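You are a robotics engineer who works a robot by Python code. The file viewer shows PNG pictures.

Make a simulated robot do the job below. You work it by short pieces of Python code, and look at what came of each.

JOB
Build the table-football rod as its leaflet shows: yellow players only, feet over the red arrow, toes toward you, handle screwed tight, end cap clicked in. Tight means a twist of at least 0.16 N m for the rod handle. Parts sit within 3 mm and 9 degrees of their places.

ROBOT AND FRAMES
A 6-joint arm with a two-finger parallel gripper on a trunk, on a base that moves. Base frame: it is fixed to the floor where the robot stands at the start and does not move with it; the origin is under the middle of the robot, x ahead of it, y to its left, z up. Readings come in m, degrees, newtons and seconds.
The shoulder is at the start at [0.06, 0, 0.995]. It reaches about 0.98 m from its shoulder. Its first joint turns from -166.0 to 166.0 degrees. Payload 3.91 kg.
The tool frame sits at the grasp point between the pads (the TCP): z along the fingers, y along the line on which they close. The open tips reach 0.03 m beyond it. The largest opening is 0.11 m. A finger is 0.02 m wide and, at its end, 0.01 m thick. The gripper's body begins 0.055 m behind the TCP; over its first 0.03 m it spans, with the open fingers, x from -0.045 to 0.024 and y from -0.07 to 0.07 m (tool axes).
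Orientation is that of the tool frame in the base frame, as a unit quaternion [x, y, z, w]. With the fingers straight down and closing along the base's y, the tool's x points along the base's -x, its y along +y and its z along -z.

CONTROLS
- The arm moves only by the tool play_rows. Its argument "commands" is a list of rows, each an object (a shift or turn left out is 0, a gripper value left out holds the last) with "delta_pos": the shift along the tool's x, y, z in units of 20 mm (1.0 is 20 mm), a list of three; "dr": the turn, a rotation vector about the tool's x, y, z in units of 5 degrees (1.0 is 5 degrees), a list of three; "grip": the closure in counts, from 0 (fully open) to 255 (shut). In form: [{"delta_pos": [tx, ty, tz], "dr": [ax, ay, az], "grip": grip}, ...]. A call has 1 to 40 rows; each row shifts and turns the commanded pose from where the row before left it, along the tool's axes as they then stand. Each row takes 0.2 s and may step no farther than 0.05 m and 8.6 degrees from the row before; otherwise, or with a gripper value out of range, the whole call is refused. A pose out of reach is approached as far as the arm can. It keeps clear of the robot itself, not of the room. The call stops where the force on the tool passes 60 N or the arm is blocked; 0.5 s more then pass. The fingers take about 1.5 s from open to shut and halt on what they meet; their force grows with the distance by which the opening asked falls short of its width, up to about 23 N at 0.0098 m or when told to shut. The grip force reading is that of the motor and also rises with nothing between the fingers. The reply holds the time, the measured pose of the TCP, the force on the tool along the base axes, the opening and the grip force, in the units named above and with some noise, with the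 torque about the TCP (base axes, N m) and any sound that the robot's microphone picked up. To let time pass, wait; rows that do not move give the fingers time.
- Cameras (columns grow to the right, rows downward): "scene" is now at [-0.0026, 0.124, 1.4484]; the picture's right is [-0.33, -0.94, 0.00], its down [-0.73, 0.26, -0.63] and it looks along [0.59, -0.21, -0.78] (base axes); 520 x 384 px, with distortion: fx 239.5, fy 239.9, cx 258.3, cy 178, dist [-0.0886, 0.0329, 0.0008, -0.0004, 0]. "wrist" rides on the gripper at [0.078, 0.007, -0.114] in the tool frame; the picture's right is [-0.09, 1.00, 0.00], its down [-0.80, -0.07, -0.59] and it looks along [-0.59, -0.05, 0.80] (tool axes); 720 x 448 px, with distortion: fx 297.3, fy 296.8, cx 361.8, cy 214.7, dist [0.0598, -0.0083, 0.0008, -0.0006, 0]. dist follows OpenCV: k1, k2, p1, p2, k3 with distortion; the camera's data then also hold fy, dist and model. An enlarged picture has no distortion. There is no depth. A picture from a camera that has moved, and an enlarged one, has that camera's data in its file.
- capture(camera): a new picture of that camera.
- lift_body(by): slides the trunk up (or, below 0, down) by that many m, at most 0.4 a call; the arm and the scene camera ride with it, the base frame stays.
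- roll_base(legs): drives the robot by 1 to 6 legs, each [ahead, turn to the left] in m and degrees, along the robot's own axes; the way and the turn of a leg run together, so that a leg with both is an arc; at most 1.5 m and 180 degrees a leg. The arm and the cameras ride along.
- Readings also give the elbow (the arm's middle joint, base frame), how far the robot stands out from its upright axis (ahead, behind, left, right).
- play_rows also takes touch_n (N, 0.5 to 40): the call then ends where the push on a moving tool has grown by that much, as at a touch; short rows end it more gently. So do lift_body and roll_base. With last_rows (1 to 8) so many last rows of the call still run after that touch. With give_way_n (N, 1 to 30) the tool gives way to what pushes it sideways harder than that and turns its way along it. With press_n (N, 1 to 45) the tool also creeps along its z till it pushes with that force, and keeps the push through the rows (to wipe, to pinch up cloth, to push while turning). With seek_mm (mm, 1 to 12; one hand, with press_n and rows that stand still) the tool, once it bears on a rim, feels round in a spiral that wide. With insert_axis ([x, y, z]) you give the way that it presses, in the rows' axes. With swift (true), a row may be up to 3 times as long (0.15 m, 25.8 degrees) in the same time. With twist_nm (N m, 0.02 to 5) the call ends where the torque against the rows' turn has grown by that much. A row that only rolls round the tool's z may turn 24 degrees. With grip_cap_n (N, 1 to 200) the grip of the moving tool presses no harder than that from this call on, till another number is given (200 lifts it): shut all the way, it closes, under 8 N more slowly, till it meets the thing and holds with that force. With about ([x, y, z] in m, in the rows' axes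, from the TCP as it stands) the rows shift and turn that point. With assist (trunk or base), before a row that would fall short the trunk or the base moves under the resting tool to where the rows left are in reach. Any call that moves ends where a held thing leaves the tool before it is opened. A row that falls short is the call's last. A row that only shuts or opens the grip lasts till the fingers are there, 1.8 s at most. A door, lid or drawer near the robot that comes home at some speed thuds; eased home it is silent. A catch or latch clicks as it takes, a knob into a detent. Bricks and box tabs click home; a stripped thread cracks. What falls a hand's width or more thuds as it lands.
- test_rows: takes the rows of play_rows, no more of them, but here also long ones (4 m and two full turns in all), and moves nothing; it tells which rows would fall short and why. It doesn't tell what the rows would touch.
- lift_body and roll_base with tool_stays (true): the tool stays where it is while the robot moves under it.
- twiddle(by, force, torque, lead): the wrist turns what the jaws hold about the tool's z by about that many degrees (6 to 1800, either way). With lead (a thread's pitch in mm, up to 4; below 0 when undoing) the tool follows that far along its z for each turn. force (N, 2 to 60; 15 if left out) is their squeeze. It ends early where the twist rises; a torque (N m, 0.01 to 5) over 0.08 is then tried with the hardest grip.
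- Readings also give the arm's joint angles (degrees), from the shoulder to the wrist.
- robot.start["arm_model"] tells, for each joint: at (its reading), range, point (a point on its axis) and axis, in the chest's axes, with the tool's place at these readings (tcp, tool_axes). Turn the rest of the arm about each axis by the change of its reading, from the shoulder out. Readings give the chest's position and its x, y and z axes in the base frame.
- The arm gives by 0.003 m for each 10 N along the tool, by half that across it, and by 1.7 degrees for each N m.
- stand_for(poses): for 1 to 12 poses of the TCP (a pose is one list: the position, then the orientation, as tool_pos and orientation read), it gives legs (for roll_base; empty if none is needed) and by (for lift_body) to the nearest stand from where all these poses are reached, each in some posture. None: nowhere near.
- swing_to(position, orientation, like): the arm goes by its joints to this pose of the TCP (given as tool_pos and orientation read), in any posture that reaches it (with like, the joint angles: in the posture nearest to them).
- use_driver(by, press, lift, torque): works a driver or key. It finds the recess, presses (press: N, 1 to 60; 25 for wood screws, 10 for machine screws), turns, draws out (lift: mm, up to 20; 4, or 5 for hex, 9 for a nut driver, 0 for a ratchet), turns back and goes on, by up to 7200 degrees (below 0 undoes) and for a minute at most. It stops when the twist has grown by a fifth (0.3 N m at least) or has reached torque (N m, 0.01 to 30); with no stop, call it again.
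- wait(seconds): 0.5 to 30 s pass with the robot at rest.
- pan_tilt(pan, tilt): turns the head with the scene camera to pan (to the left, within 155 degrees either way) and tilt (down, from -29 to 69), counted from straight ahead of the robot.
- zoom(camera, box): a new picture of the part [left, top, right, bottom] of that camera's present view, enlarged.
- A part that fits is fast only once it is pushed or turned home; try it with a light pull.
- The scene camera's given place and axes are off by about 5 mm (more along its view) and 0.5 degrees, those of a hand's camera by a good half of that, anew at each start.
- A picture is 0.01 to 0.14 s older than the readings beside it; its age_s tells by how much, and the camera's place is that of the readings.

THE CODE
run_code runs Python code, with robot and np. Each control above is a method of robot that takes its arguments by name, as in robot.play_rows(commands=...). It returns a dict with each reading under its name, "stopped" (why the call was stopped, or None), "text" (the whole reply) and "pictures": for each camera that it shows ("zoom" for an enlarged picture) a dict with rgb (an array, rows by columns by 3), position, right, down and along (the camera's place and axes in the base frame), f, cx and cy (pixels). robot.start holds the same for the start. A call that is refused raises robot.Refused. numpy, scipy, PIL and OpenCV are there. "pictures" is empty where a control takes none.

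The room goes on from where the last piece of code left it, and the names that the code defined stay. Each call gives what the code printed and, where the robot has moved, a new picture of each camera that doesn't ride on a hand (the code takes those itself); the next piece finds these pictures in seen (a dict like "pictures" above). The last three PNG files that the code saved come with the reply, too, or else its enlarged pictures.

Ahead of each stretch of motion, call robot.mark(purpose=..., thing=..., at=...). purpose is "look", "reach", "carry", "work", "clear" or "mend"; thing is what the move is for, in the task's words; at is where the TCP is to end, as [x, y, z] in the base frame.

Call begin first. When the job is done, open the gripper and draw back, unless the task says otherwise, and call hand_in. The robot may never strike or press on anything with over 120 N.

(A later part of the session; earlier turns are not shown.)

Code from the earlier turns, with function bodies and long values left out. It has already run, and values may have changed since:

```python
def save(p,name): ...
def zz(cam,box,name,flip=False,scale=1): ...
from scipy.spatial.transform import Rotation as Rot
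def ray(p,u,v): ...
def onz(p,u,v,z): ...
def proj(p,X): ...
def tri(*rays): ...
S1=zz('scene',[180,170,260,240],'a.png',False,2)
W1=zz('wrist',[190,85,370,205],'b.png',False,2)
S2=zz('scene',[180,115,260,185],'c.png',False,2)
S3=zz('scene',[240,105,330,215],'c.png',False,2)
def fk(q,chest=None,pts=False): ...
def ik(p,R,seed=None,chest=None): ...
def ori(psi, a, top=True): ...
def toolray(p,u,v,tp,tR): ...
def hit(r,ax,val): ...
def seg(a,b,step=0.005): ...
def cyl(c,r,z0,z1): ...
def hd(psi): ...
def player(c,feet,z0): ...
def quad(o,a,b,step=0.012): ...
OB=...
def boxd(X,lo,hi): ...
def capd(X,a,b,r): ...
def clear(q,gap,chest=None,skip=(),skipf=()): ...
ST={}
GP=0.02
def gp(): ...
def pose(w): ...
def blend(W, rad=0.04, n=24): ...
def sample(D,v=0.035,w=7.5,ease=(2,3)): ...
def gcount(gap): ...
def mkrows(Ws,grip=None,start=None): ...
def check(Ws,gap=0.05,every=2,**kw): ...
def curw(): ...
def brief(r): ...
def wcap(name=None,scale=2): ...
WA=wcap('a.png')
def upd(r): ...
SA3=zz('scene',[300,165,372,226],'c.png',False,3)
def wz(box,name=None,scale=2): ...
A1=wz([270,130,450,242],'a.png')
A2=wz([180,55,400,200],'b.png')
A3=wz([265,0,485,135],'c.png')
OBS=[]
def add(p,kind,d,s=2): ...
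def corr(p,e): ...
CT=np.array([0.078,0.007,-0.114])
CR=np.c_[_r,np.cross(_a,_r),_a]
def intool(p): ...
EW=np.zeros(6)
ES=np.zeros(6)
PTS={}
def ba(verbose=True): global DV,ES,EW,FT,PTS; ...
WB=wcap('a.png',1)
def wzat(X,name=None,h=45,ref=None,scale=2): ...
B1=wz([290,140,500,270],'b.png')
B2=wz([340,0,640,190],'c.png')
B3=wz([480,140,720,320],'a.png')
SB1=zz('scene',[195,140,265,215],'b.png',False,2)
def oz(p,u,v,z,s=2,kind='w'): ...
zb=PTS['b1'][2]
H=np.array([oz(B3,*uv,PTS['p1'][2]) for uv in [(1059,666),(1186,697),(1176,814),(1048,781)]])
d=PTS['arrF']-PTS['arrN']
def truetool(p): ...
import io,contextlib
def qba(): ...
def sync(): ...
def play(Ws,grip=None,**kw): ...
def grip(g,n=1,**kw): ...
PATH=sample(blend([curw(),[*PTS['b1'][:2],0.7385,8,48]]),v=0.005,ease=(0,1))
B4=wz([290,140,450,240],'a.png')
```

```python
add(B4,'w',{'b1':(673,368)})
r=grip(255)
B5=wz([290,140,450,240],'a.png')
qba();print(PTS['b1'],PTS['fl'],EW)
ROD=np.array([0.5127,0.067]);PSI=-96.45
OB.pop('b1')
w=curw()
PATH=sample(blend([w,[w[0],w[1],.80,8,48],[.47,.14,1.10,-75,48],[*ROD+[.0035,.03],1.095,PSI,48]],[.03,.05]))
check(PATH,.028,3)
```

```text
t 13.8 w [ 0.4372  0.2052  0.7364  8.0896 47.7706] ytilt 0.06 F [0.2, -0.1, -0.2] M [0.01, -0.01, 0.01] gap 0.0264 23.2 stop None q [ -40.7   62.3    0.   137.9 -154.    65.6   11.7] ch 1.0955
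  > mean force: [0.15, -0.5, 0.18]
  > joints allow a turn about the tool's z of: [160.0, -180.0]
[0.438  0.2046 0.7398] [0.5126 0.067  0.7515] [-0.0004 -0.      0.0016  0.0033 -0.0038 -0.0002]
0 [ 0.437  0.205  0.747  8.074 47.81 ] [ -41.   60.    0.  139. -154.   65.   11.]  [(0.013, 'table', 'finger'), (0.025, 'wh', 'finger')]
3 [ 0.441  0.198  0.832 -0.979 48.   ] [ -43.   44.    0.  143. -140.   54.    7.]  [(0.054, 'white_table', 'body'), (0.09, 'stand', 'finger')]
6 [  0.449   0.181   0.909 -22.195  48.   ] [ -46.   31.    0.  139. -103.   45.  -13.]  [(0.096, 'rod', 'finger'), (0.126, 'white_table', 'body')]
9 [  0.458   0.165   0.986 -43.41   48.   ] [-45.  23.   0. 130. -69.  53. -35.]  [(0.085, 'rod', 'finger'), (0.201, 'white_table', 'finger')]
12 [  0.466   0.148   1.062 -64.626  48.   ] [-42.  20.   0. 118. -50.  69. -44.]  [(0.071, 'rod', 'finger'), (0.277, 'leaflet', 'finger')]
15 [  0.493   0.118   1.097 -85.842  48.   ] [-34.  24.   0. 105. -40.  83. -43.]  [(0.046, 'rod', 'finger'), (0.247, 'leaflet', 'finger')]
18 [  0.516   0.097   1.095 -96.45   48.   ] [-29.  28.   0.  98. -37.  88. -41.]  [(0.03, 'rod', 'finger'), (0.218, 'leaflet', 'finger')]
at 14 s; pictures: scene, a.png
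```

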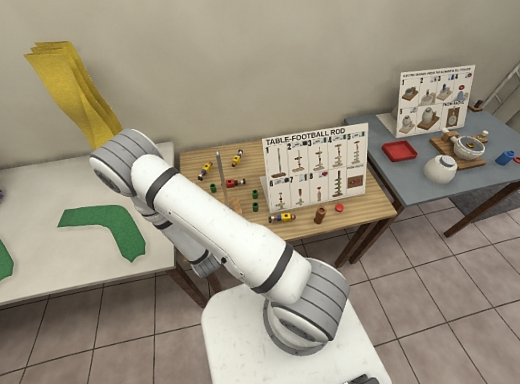

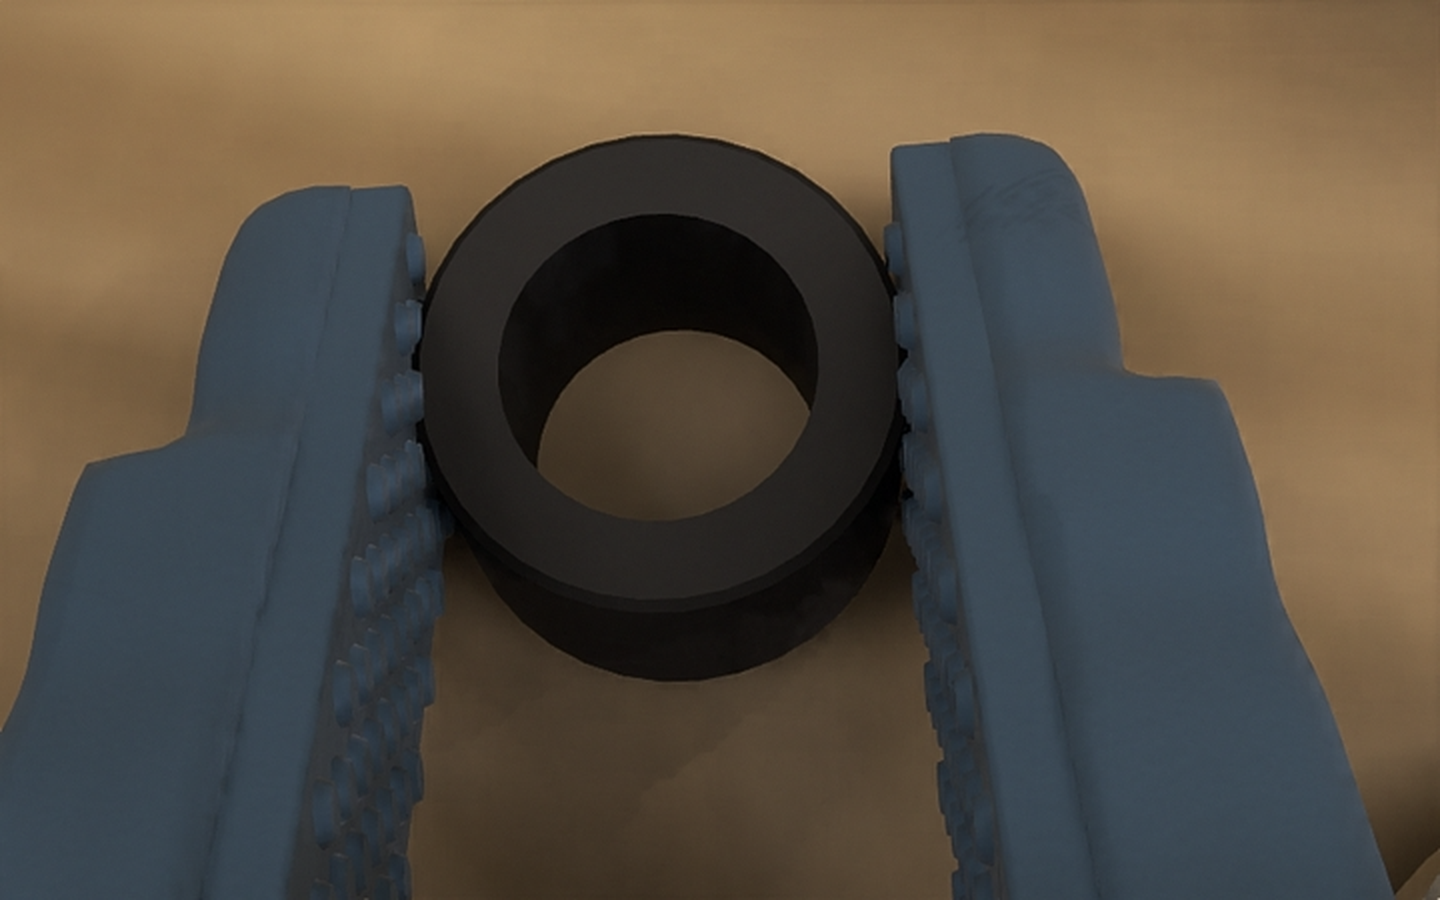

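```python
def sethold(pic,uv,ztop,h):
    X=oz(pic,*uv,ztop);p,R=truetool(pic)
    ST['top']=R.T@(X-p);ST['ax']=R.T@np.array([0,0,1.]);ST['h']=h;ST['a']=curw()[4]
    print('hold',ST['top'],ST['ax'],'offset from gp',X-gp())
def held():
    t=ST['p']+ST['R']@ST['top'];a=ST['R']@ST['ax'];return t,t-a*ST['h'],a
def wfor(xy,zbot,psi,a=None):
    a=ST['a'] if a is None else a
    R=ori(psi,a);b=ST['top']-ST['ax']*ST['h']
    p=np.r_[xy,zbot]-R@b;return np.r_[p+R[:,2]*GP,psi,a]
sethold(B5,(659,369),PTS['b1'][2],0.018)
robot.mark(purpose='carry',thing='black bumper',at=pose(wfor(ROD,.7515,PSI))[0].tolist())
PATH=sample(blend([w,[w[0],w[1],.80,8,48],[.47,.14,1.10,-70,48],wfor(ROD,1.09,PSI),wfor(ROD,1.069,PSI)],[.03,.05,.015]))
r=play(PATH);print('target',PATH[-1],held())
WCp=wcap('a.png',1);C1=wz([290,140,450,240],'b.png')
print(proj(corr(C1,EW),[*ROD,1.061])*2)
```

```text
hold [0.0027 0.     0.0179] [ 0.7405  0.0011 -0.6721] offset from gp [0.0002 0.     0.0034]
t 18.1 w [  0.5116   0.0657   1.0837 -96.5449  47.7427] ytilt -0.33 F [-0.1, -0.1, 0.1] M [-0.01, 0.0, 0.0] gap 0.0263 22.9 stop None q [-26.4  26.4   0.  102.3 -38.8  83.8 -41. ] ch 1.0955
  > joints allow a turn about the tool's z of: [210.0, -130.0]
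target [  0.5127   0.0672   1.0836 -96.45    47.7706] (array([0.5115, 0.0654, 1.0871]), array([0.5116, 0.0654, 1.0691]), array([-0.0069,  0.0003,  1.    ]))
[672.7694 517.4603]
at 18 s; pictures: scene, a.png, b.png
```

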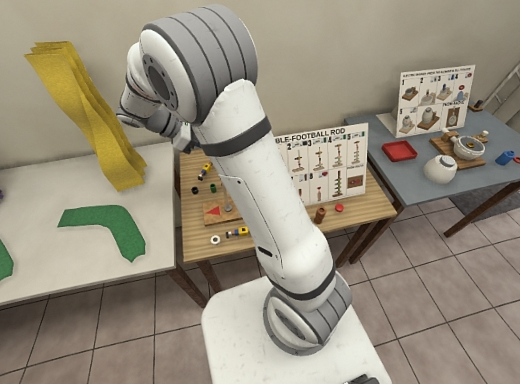

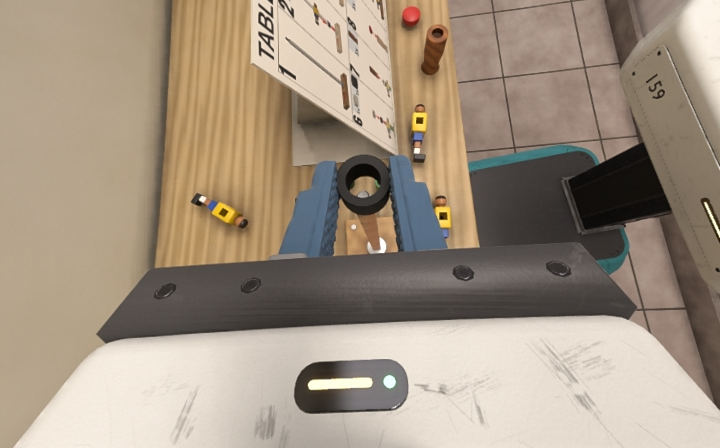

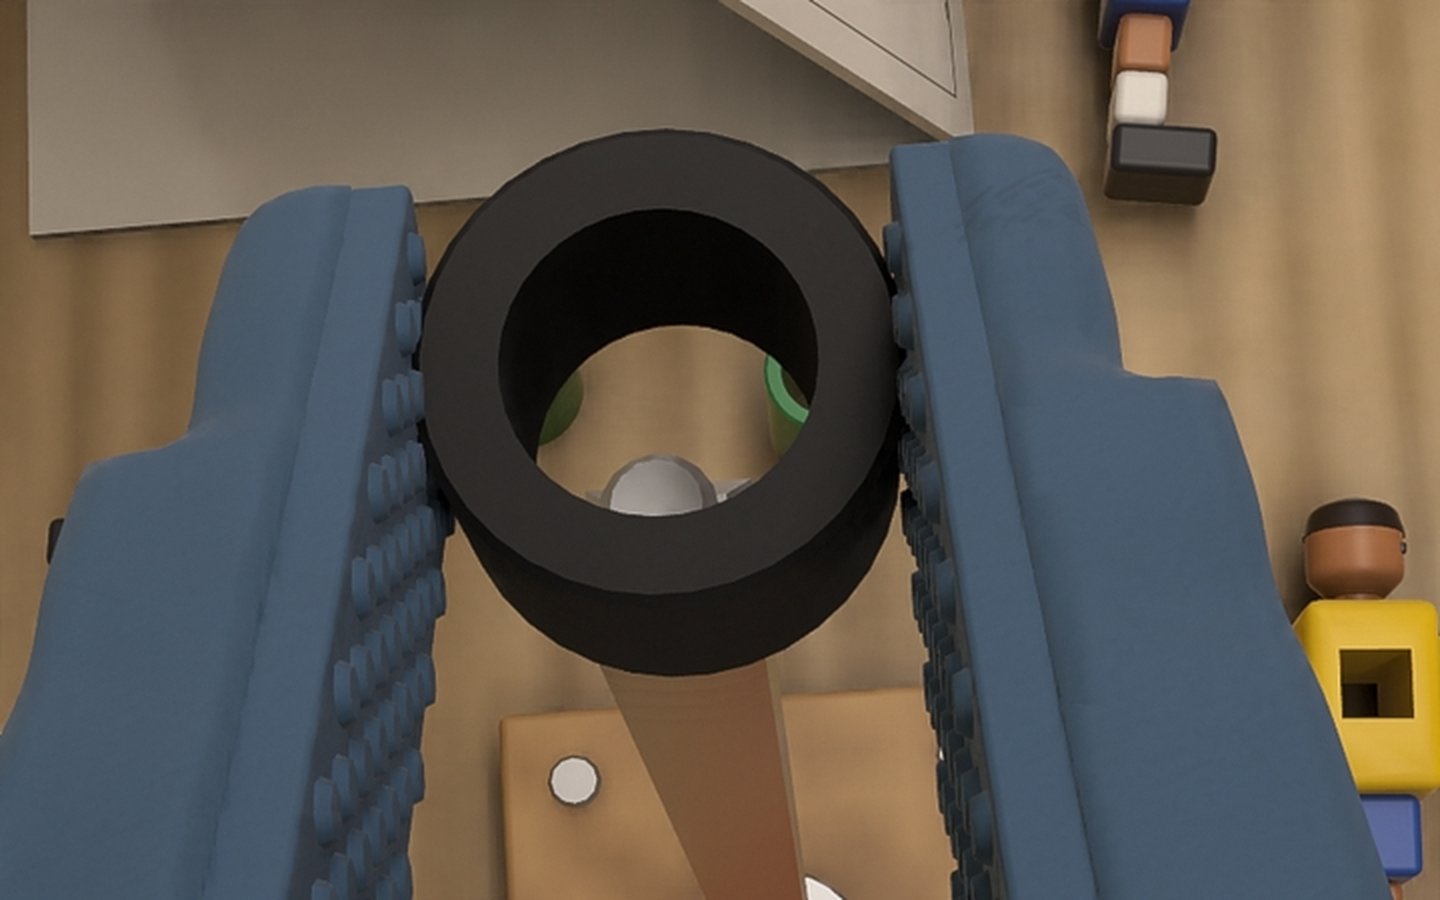

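```python
C2=wz([350,0,490,88],'a.png');C3=wz([350,90,470,165],'b.png');C4=wz([160,170,280,245],'c.png')
C5=wz([320,200,440,275])
```

```text
at 18 s; pictures: a.png, b.png, c.png
```

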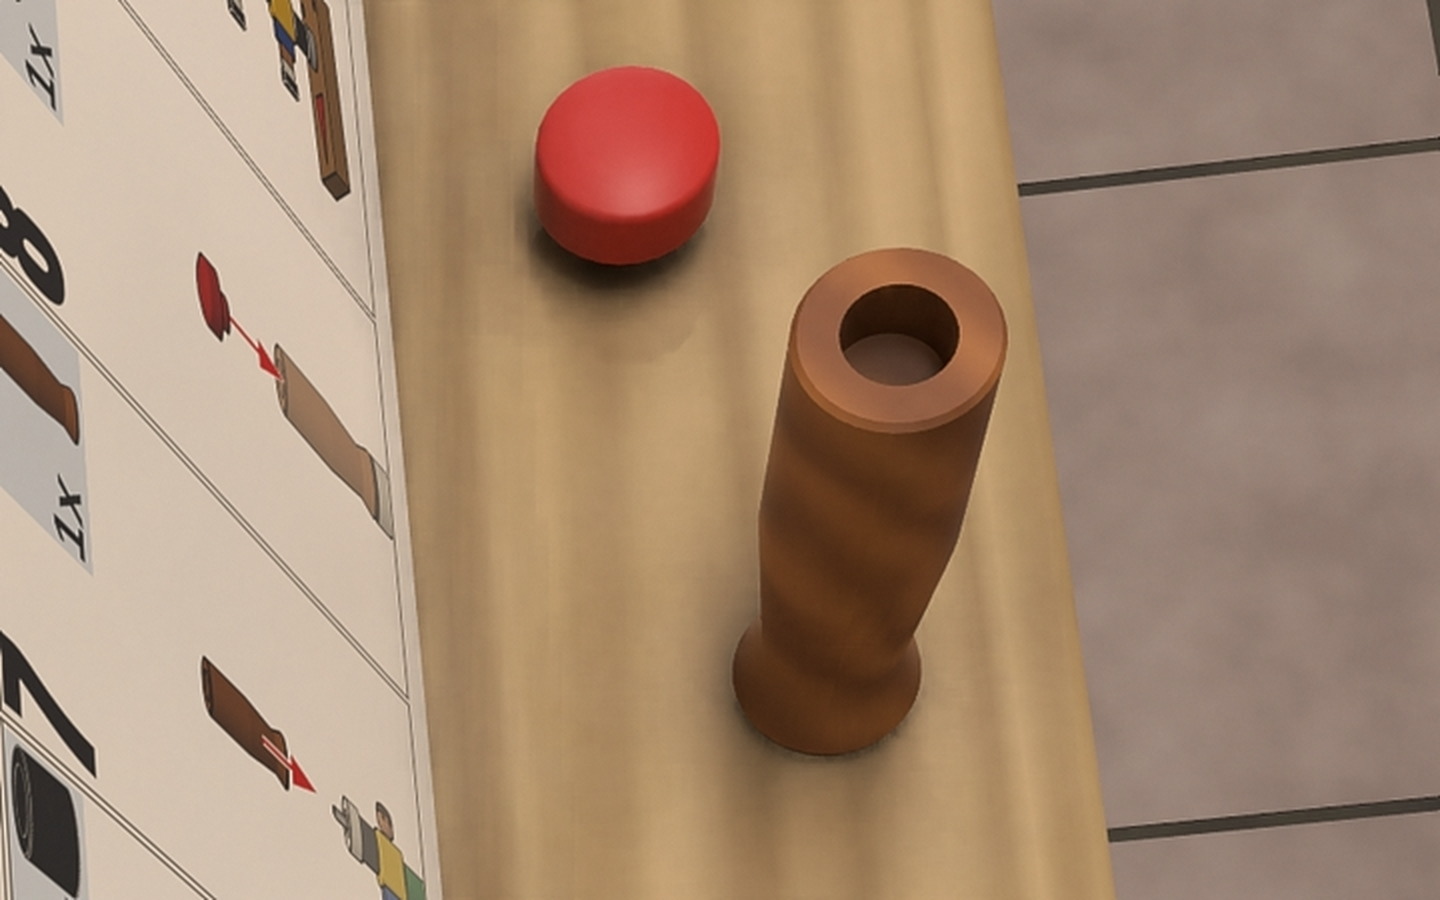

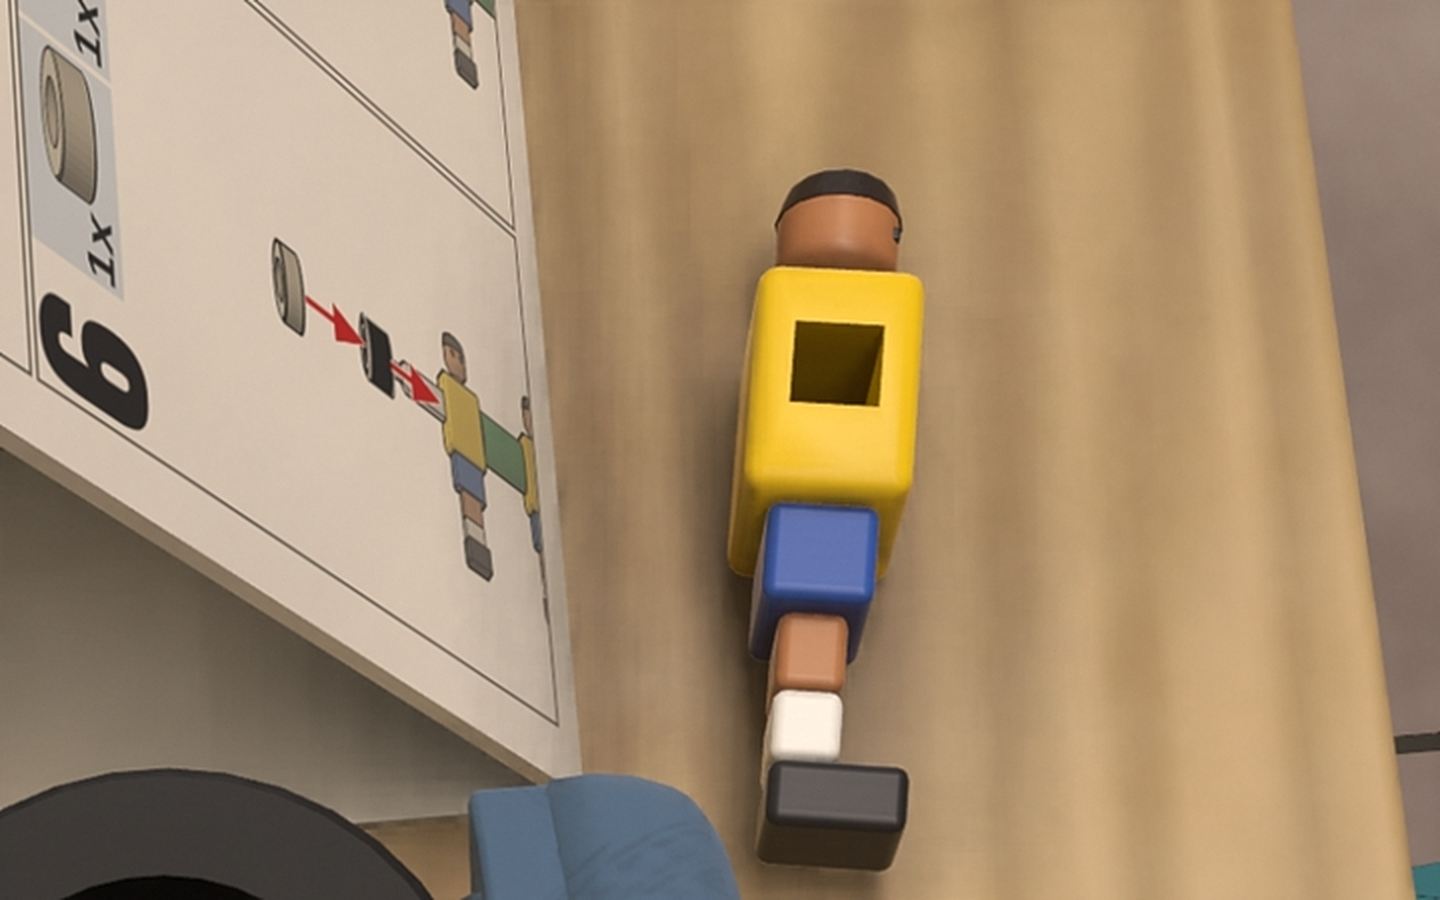

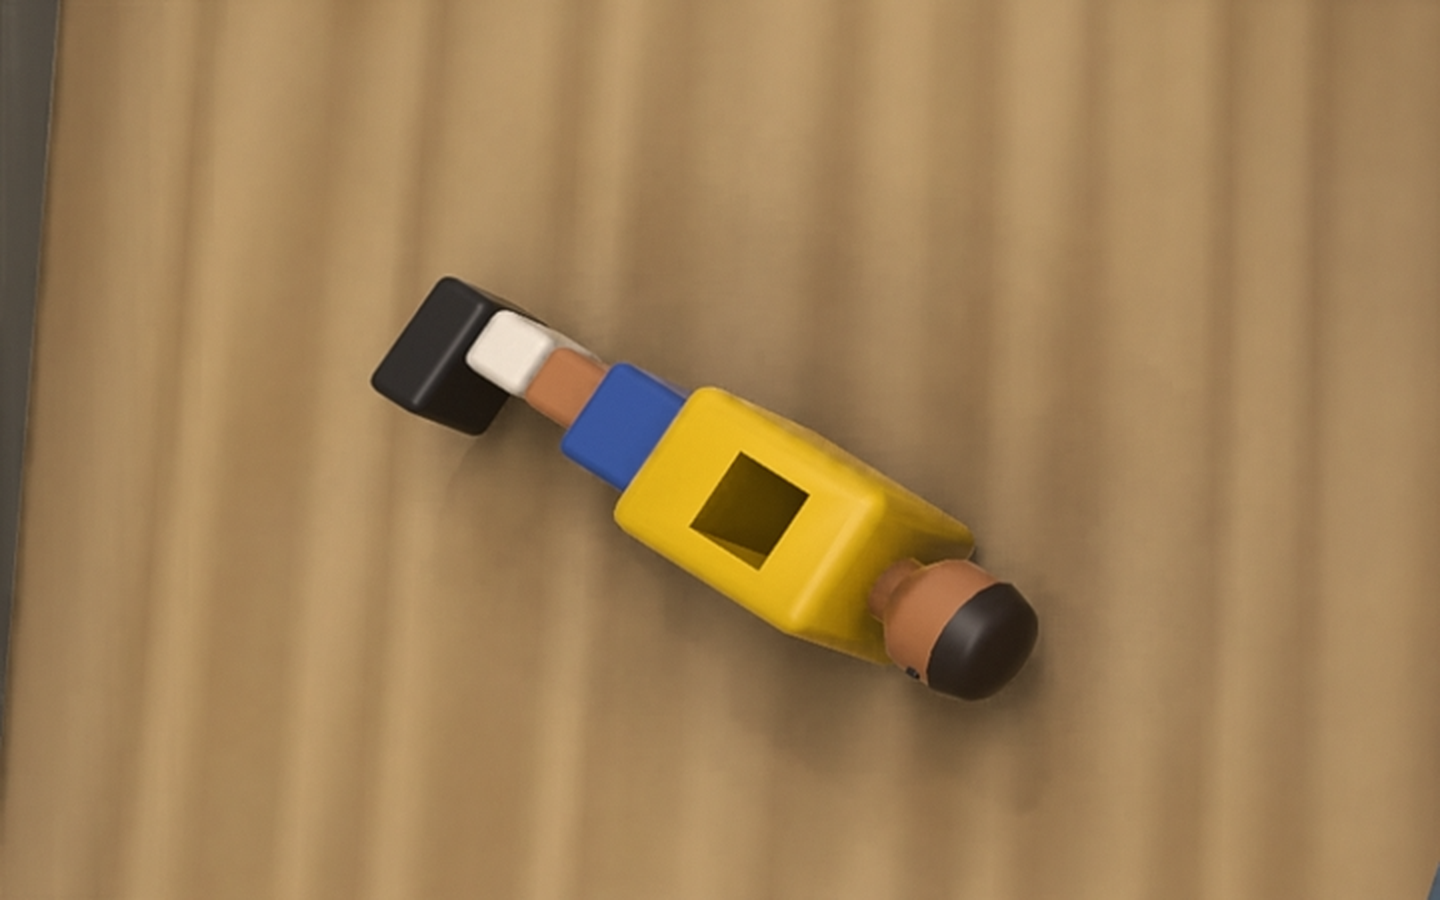

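```python
add(C1,'w',{'rtop':(657,503),'screwF':(574,780),'p1':(1376.5,684)})
add(SB1,'s',{'screwF':(581,608)});add(S1,'s',{'screwF':(673,158)})
add(C2,'w',{'hnd':(899,335),'cap':(628,143)});add(SA3,'s',{'hnd':(503,845),'cap':(840,796)},3)
add(C3,'w',{'p2':(837,364),'lc':(558,724),'mid':(31,374)})
add(C4,'w',{'p4':(750,511)})
ba()
def holeyaw(pic,cs,z):
    H=np.array([oz(pic,*uv,z) for uv in cs]);an=[];L=[]
    for i in range(4):
        d=H[(i+1)%4]-H[i];L.append(np.linalg.norm(d));an.append(np.degrees(np.arctan2(d[1],d[0]))%90)
    return H.mean(0),np.round(an,1),np.round(L,4)
zp=PTS['p1'][2]
def dirz(pic,a,za,b,zb):
    d=oz(pic,*b,zb)-oz(pic,*a,za);return round(np.degrees(np.arctan2(d[1],d[0])),2),round(np.linalg.norm(d[:2]),4)
print('p2',holeyaw(C3,[(795,321),(885,325),(879,406),(790,402)],zp),dirz(C3,(837,364),zp,(806,723),zp-.008))
print('p4',holeyaw(C4,[(741,451),(809,495),(759,570),(690,526)],zp),dirz(C4,(750,511),zp,(511,351),zp-.008))
print('p1',holeyaw(C1,[(1340,650),(1412,649),(1414,718),(1340,718)],zp),dirz(A1,(1143,220),zp,(1052,458),zp-.008))
print('p3',holeyaw(A2,[(123,632),(164,612),(182,650),(141,671)],zp),dirz(A2,(153,641),zp,(256,795),zp-.008))
print('leaf top',onz(corr(WCp,EW),251,63,0.99),tri(ray(corr(WCp,EW),251,63),ray(corr(S3,ES),359/2,78/2)))
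```

```text
finger [ 0.0288 -0.533 ]
  finger [-0.1204  0.133 ]
  finger [ 0.0567 -0.211 ]
  finger [-0.0381  0.3383]
cost 22.584863097599666 EW [-0.0003 -0.0001  0.0017  0.0033 -0.0035 -0.0018] sd [0.0002 0.0006 0.001  0.0013 0.001  0.0023] ES [ 0.0079 -0.0065 -0.0003 -0.0018 -0.0067  0.0023] FT [ 0.0003  0.001  -0.0001]
[[-0.     -0.0001  0.      0.0001 -0.0001  0.0001]
 [ 0.      0.0001 -0.     -0.0001  0.0001 -0.0001]
 [-0.     -0.      0.      0.     -0.     -0.    ]
 [-0.0001  0.0005  0.0001 -0.0001 -0.0001 -0.0001]
 [ 0.0002 -0.0004 -0.      0.0001  0.0001  0.    ]
 [-0.0003  0.     -0.     -0.0001 -0.0001 -0.0001]
 [ 0.0003 -0.     -0.0001  0.0001  0.0002  0.0001]]
arrF [0.5386 0.0991 0.7417] [0.0007 0.0004 0.0014]
arrN [0.4952 0.104  0.7417] [0.0006 0.0004 0.0014]
b1 [0.438  0.2045 0.7397] [0.0006 0.0003 0.0016]
b2 [0.6553 0.1769 0.7398] [0.0015 0.0007 0.0016]
cNL [0.5086 0.0724 1.0441] [0.0006 0.0007 0.0011]
cap [ 0.371  -0.3559  0.7369] [0.001  0.0014 0.0018]
fl [0.5131 0.0669 0.7511] [0.0006 0.0006 0.0015]
gF [0.6322 0.1009 0.7589] [0.0009 0.0006 0.0015]
gM [ 0.5438 -0.0563  0.7589] [0.0007 0.0008 0.0015]
gN [ 0.4851 -0.0373  0.7589] [0.0006 0.0007 0.0015]
hnd [ 0.3546 -0.2516  0.7995] [0.0008 0.001  0.0016]
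lc [ 0.449  -0.0954  0.733 ] [0.0005 0.0008 0.0017]
leafBL [ 0.4475 -0.0859  0.7249] [0.0007 0.001  0.002 ]
mid [ 0.5143 -0.1029  0.8467] [0.0006 0.0008 0.0014]
p1 [0.3997 0.0376 0.7531] [0.0004 0.0005 0.0013]
p2 [ 0.4021 -0.133   0.7531] [0.0006 0.0008 0.0014]
p3 [0.7543 0.1036 0.7531] [0.001  0.0008 0.0014]
p4 [ 0.7562 -0.0351  0.7531] [0.0009 0.001  0.0014]
rFL [0.5197 0.0719 0.7512] [0.0007 0.0006 0.0015]
rNL [0.5081 0.0734 0.7513] [0.0007 0.0005 0.0015]
rNR [0.5067 0.0615 0.7512] [0.0006 0.0006 0.0015]
red [0.6347 0.0273 0.753 ] [0.0007 0.0007 0.0014]
rtop [0.5132 0.0659 1.0615] [0.0004 0.0005 0.0011]
screw [0.4735 0.035  0.7423] [0.0005 0.0006 0.0014]
screwF [0.5449 0.0268 0.742 ] [0.0006 0.0006 0.0015]
tip [0.5231 0.158  0.7417] [0.0007 0.0003 0.0014]
wh [0.4047 0.1457 0.7336] [0.0005 0.0004 0.0016]
p2 (array([ 0.4026, -0.1329,  0.7531]), array([75.1, 74.1, 75.2, 75. ]), array([0.0127, 0.0126, 0.0125, 0.0126])) (np.float64(74.26), np.float64(0.0512))
p4 (array([ 0.7566, -0.0351,  0.7531]), array([48.5, 49.7, 49.1, 49.3]), array([0.0124, 0.0124, 0.0125, 0.0126])) (np.float64(-41.07), np.float64(0.0503))
p1 (array([0.4001, 0.0375, 0.7531]), array([80.2, 78.7, 79.5, 77.4]), array([0.0127, 0.0125, 0.0129, 0.0124])) (np.float64(79.85), np.float64(0.0512))
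p3 (array([0.754 , 0.1035, 0.7531]), array([38.2, 41.4, 39.4, 41.2]), array([0.0124, 0.013 , 0.0124, 0.0132])) (np.float64(136.39), np.float64(0.0512))
leaf top [ 0.5958 -0.099   0.99  ] (array([ 0.5983, -0.1052,  0.9827]), [0.00018503751796924512, 0.0001850375179689374])
at 18 s; pictures: none, as the robot has not moved
```

```python
ROD=np.array([0.5132,0.0662]);RODB=np.array([0.5131,0.0668])
ST['top']=ST['top']+ST['R'].T@(hd(PSI)*0.0003)
PATH=np.array([wfor(ROD,z,PSI) for z in (1.066,1.062,1.057,1.052)])
r=play(PATH,touch_n=5);print('target',PATH[-1],held())
D1=wz([290,140,450,240],'b.png')
print(proj(corr(D1,EW),PTS['rtop'])*2)
```

```text
t 19.5 w [  0.5157   0.0674   1.0669 -96.5861  47.6134] ytilt 0.14 F [-0.1, 0.0, 0.3] M [0.02, 0.01, 0.0] gap 0.0263 23.1 stop None q [-26.2  28.1   0.  102.4 -38.8  82.4 -40.4] ch 1.0955
  > joints allow a turn about the tool's z of: [210.0, -130.0]
target [  0.5133   0.0667   1.0666 -96.45    47.7706] (array([0.5156, 0.0668, 1.0704]), array([0.5156, 0.0669, 1.0524]), array([ 0.001 , -0.0029,  1.    ]))
[704.4697 389.0213]
at 19 s; pictures: scene, b.png
```

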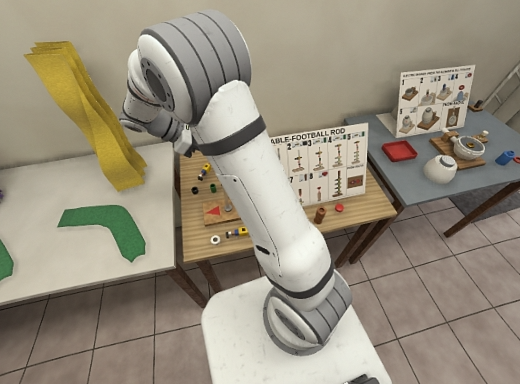

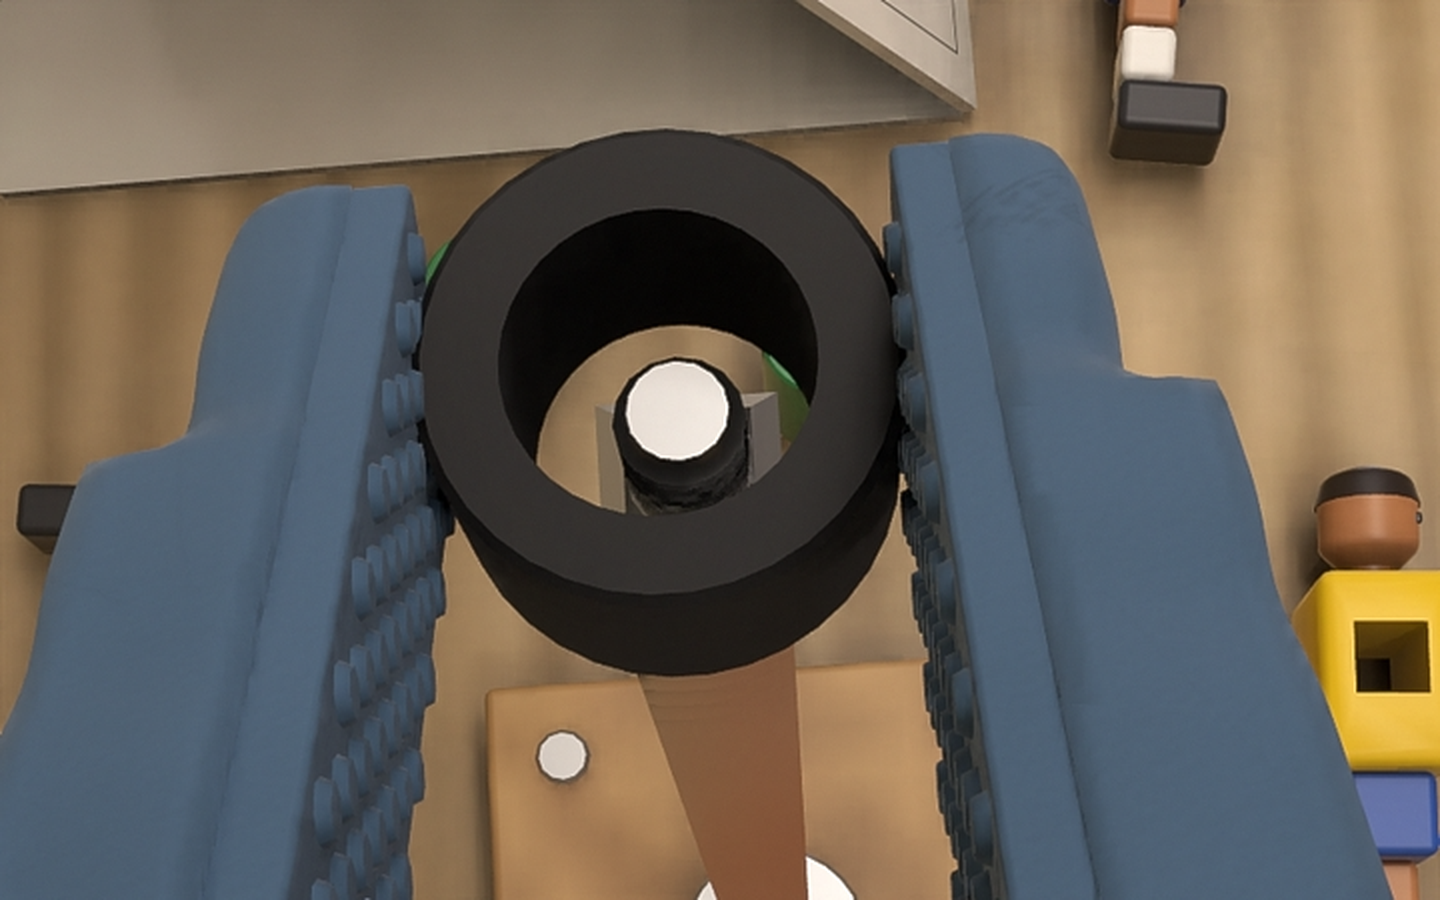

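```python
for p in (W1,WA,WB,B4,B5,C1,D1): print(truetool(p)[0]-p['tp'])
print(r['tool_pos'],ST['p'],fk(ST['q'],ST['ch'])[0],pose(PATH[-1])[0],r['chest position'],r['robot x, y, heading'])
print('fk before',fk([-26.4,26.4,0,102.3,-38.8,83.8,-41.],ST['ch'])[0],truetool(C1)[0])
for n,a,b in [('screwF',(574,780),(562,755)),('p1',(1376.5,684),(1392,657)),('rtop',(657,503),(677,410)),('lc',(956,96),(958,54))]:
    print(n,proj(corr(C1,EW),PTS[n])*2+.5-a,proj(corr(D1,EW),PTS[n])*2+.5-b)
print(C1['position'],D1['position'],C1['along'],D1['along'],D1['age_s'])
D2=wz([290,140,450,240],'b.png');print(D2['position'],D2['along'])
```

```text
[-0.0016 -0.0022  0.0003]
[-0.0005 -0.0015  0.0008]
[ 0.0001 -0.0019  0.0008]
[0. 0. 0.]
[0. 0. 0.]
[0. 0. 0.]
[0. 0. 0.]
[0.5154, 0.0833, 1.08] [0.5174 0.082  1.0804] [0.515  0.0823 1.0811] [0.5149 0.0815 1.08  ] [-0.0008, -0.0001, 1.0955] [0.0021, -0.0007, 0.1]
fk before [0.5119 0.082  1.0975] [0.5132 0.0804 1.0972]
screwF [ 2.0271 -0.0856] [10.3917 -6.1759]
p1 [ 2.3254 -0.507 ] [10.3847 -8.3336]
rtop [ 4.7313 -0.4724] [ 27.9697 -20.4787]
lc [1.9533 0.2432] [ 7.6949 -8.2654]
[0.5091 0.113  1.2315] [0.5144 0.1142 1.2149] [ 0.0352 -0.2032 -0.9785] [ 0.0274 -0.2001 -0.9794] 0.037
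[0.5144 0.1142 1.2149] [ 0.0274 -0.2001 -0.9794]
at 19 s; pictures: b.png
```

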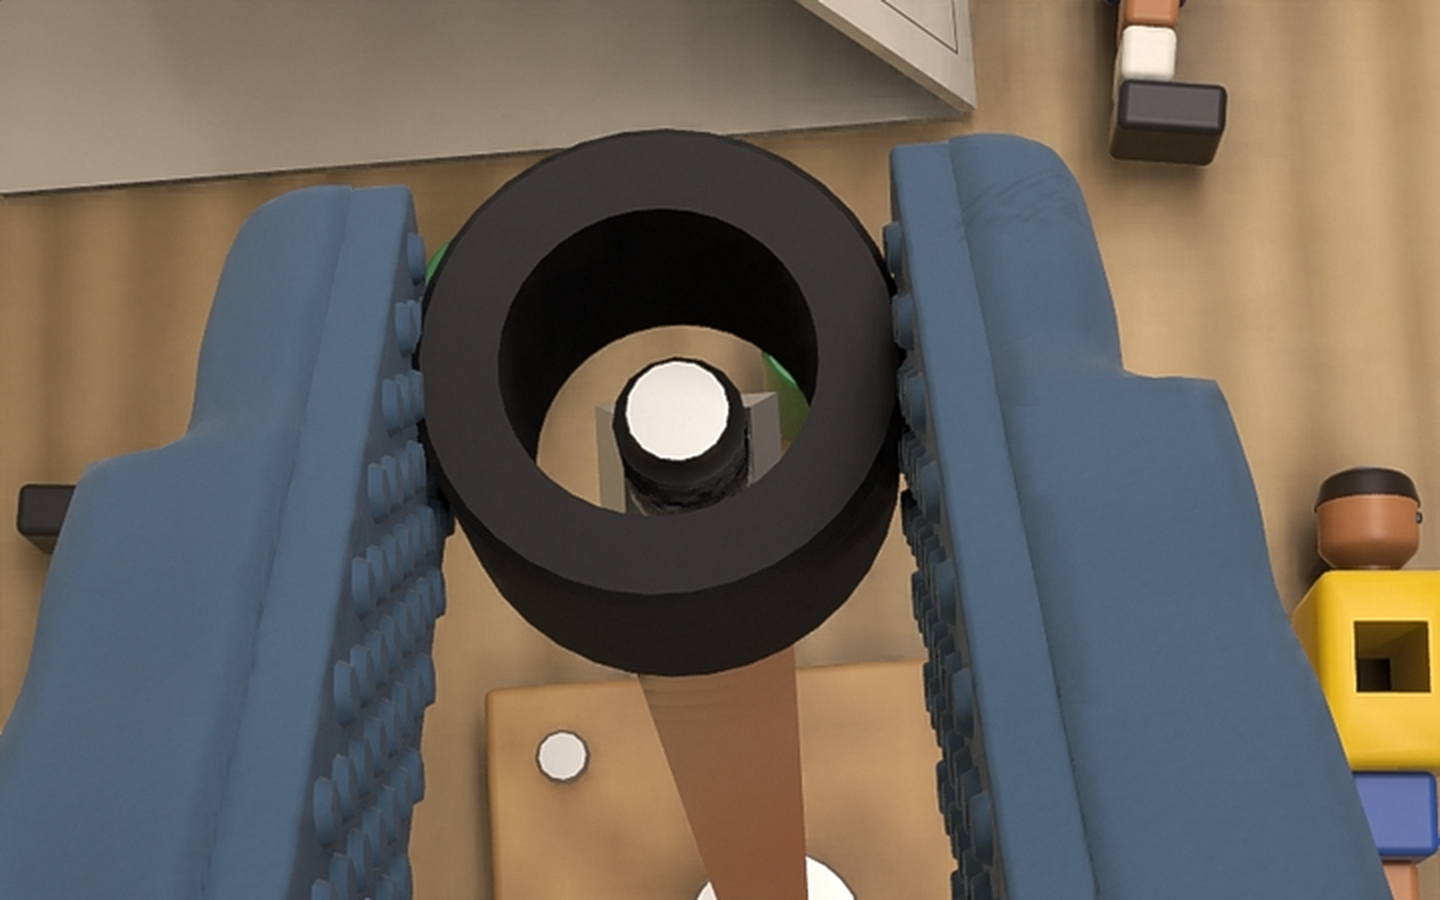

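```python
def tipoff(pic,uv,ztip=1.0615):
    # rod tip relative to the held part's axis, from the picture alone
    p,R=truetool(pic);X=oz(pic,*uv,ztip);t=p+R@ST['top'];a=R@ST['ax']
    c=t+a*(ztip-t[2])/a[2];return (X-c)[:2]
off=tipoff(D1,(677,410));print(off)
LOG=[]
def playn(Ws,grip=None,**kw):
    # rows chained from the nominal pose
    rows=mkrows(Ws,grip,start=ST['nom'])
    r=upd(robot.play_rows(commands=rows,**kw));tp=ST['p'].copy();sync();brief(r)
    n=pose(Ws[-1]) if len(Ws[-1])==5 else Ws[-1]
    print('  mm vs nominal: tool_pos',np.round((tp-n[0])*1e3,1),'cam',np.round((ST['p']-n[0])*1e3,1),'fk',np.round((fk(ST['q'],ST['ch'])[0]-n[0])*1e3,1),'rot',np.round(np.degrees(Rot.from_matrix(ST['R']@n[1].T).as_rotvec()),2))
    ST['nom']=n;ST['w']=np.array(Ws[-1]) if len(Ws[-1])==5 else None;ST['tp']=tp;LOG.append(r['text'])
    return r
ST['nom']=pose(wfor(ROD-off,1.0522,PSI))
r=playn([wfor(ROD,z,PSI) for z in (1.050,1.046,1.042,1.037,1.032)],touch_n=6)
D1=wz([290,140,450,240],'b.png')
```

```text
[-0.0006 -0.    ]
t 20.9 w [  0.5135   0.0691   1.0471 -96.5961  47.6163] ytilt 0.31 F [-0.9, -0.2, 0.3] M [-0.01, -0.01, 0.01] gap 0.0263 23.3 stop None q [-26.3  29.8   0.  103.3 -39.   80.4 -38.6] ch 1.0955
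  > joints allow a turn about the tool's z of: [210.0, -130.0]
  mm vs nominal: tool_pos [ 0.3  2.  -0.1] cam [0.4 2.3 0.6] fk [-0.2  1.5  0.7] rot [ 0.19  0.29 -0.15]
at 21 s; pictures: scene, b.png
```

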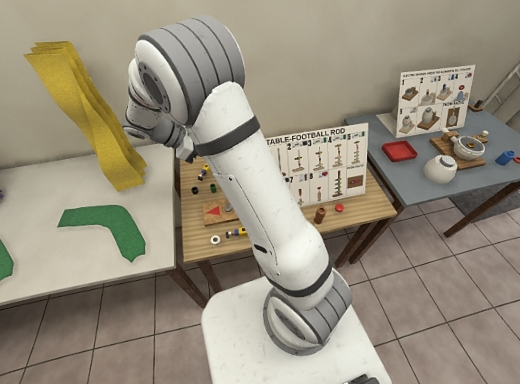

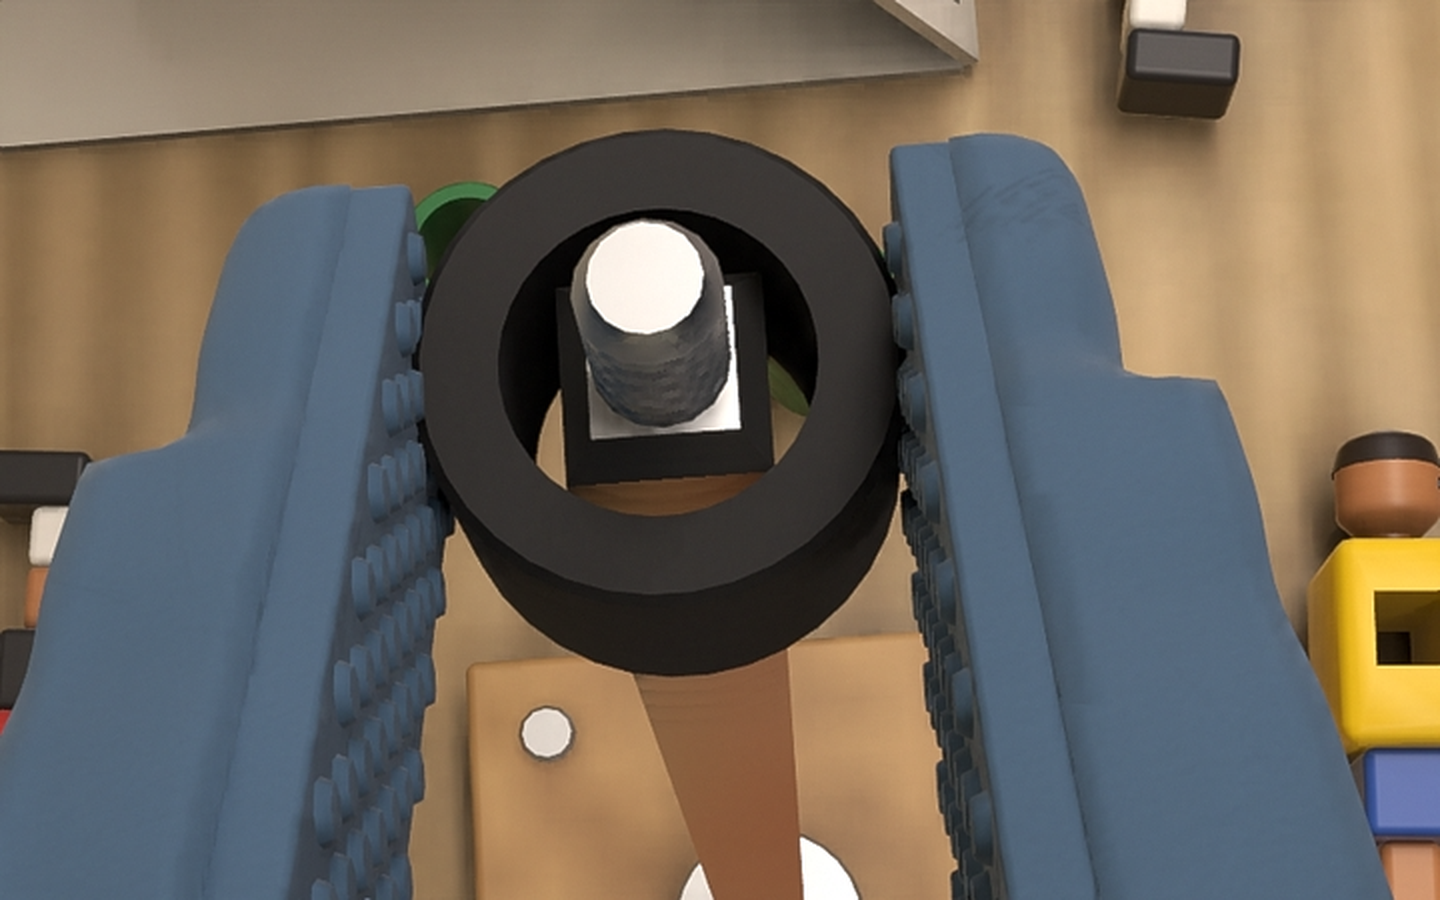

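```python
print(tipoff(D1,(645,277)))
def rodat(z): return RODB+(ROD-RODB)*(z-.75)/.31
PATH=sample(blend([ST['w'],wfor(rodat(.935),.935,PSI)]),v=0.016,ease=(1,1))
r=playn(PATH)
wcap('a.png',1)
zz('scene',[150,90,260,200],'b.png',False,2)
```

```text
[-0.0002 -0.0012]
t 23.0 w [  0.5135   0.0679   0.9481 -96.6081  47.6158] ytilt 0.24 F [-0.3, -0.5, -0.3] M [-0.02, -0.01, 0.07] gap 0.0263 22.3 stop None q [-26.3  39.3   0.  105.5 -40.8  71.4 -30.9] ch 1.0955
  > joints allow a turn about the tool's z of: [200.0, -140.0]
  mm vs nominal: tool_pos [ 0.   2.2 -1.5] cam [ 0.4  0.8 -1.4] fk [-1.2  1.1 -0.5] rot [ 0.18  0.22 -0.16]
at 23 s; pictures: scene, a.png, b.png
```

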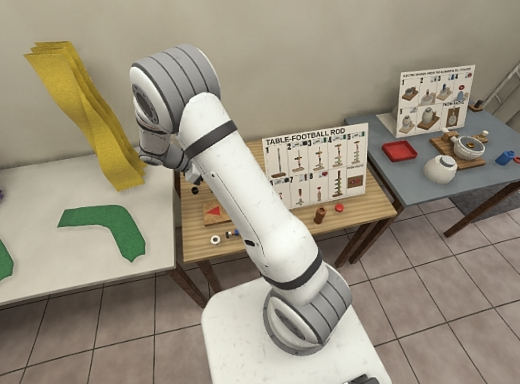

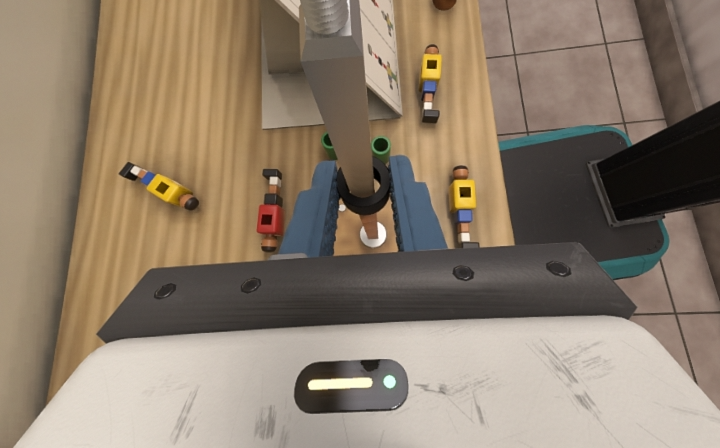

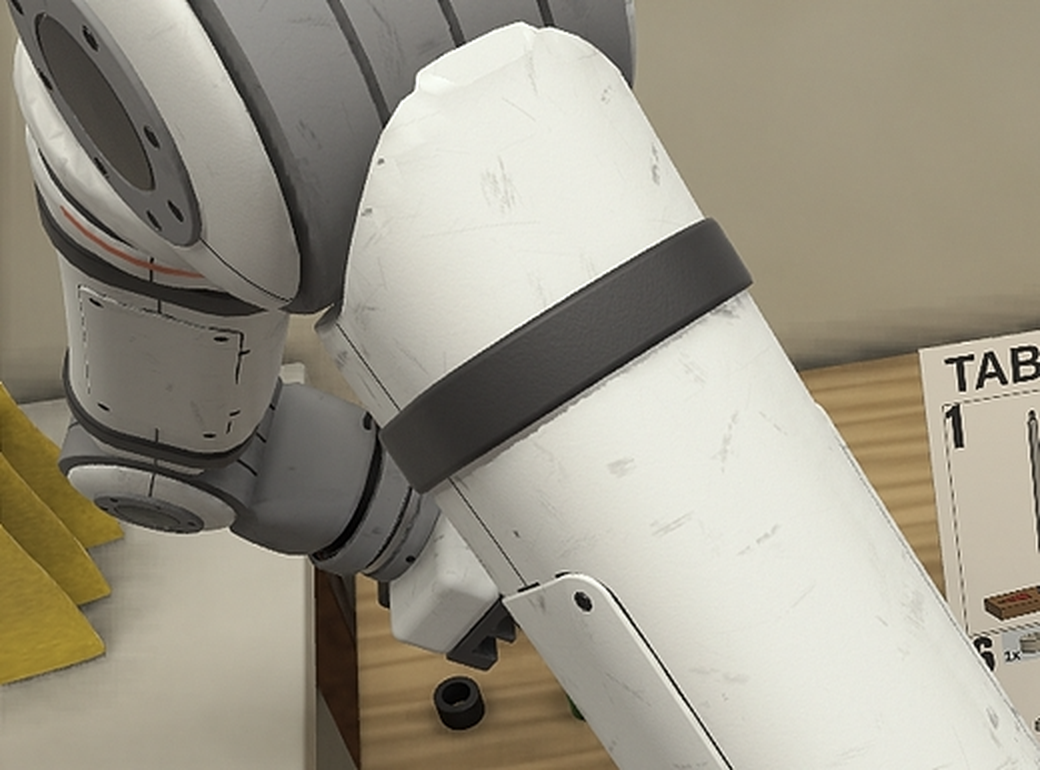

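```python
r=playn(sample(blend([ST['w'],wfor(rodat(.895),.895,PSI)]),v=0.005,ease=(0,0)),touch_n=8)
if r['stopped'] is None and abs(gp()[2]-ST['w'][2])<0.004:
    r=playn(sample(blend([ST['w'],wfor(rodat(.76),.759,PSI)]),v=0.018,ease=(1,2)))
    if r['stopped'] is None:
        r=playn([wfor(RODB,z,PSI) for z in (.756,.7535,.7515,.750)],touch_n=3)
wcap('a.png',1);D1=wz([290,140,450,240],'b.png',1)
```

```text
t 25.3 w [  0.5134   0.0673   0.909  -96.4722  47.7392] ytilt 0.02 F [3.2, -0.9, 1.1] M [-0.03, -0.06, 0.05] gap 0.0263 23.1 stop None q [-26.4  43.8   0.  105.4 -42.1  68.2 -27.6] ch 1.0955
  > joints allow a turn about the tool's z of: [200.0, -140.0]
  mm vs nominal: tool_pos [-1.9  1.7 -2.2] cam [ 0.2  0.2 -0.6] fk [-1.2  1.  -0.9] rot [ 0.03  0.02 -0.02]
t 27.6 w [  0.5137   0.0674   0.7727 -96.5261  47.944 ] ytilt 0.02 F [3.1, -4.1, 3.0] M [-0.16, -0.07, 0.05] gap 0.0263 23.2 stop None q [-26.5  60.4   0.   99.9 -45.8  60.4 -19. ] ch 1.0955
  > joints allow a turn about the tool's z of: [190.0, -150.0]
  mm vs nominal: tool_pos [-0.5  1.7 -0. ] cam [ 0.6  0.1 -0.9] fk [-1.2  1.2  0.6] rot [-0.17  0.04 -0.08]
t 28.5 w [  0.513    0.0669   0.7705 -96.2832  47.8925] ytilt -0.09 F [4.0, -2.1, -1.1] M [-0.01, -0.03, 0.1] gap 0.0263 23.2 stop stopped in row 2: the force on the tool changed by as much as was asked; the commanded pose now lies on the row's line, as far along as the tool got q [-26.5  60.5   0.  100.1 -46.2  60.  -18.7] ch 1.0949
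  > joints allow a turn about the tool's z of: [190.0, -150.0]
  > stopped in row 2: the force on the tool changed by as much as was asked; the commanded pose now lies on the row's line, as far along as the tool got
  mm vs nominal: tool_pos [-1.1  2.1  6.9] cam [-0.2 -0.4  5.9] fk [-1.2  1.   7.2] rot [-0.13 -0.08  0.17]
at 29 s; pictures: scene, a.png, b.png
```

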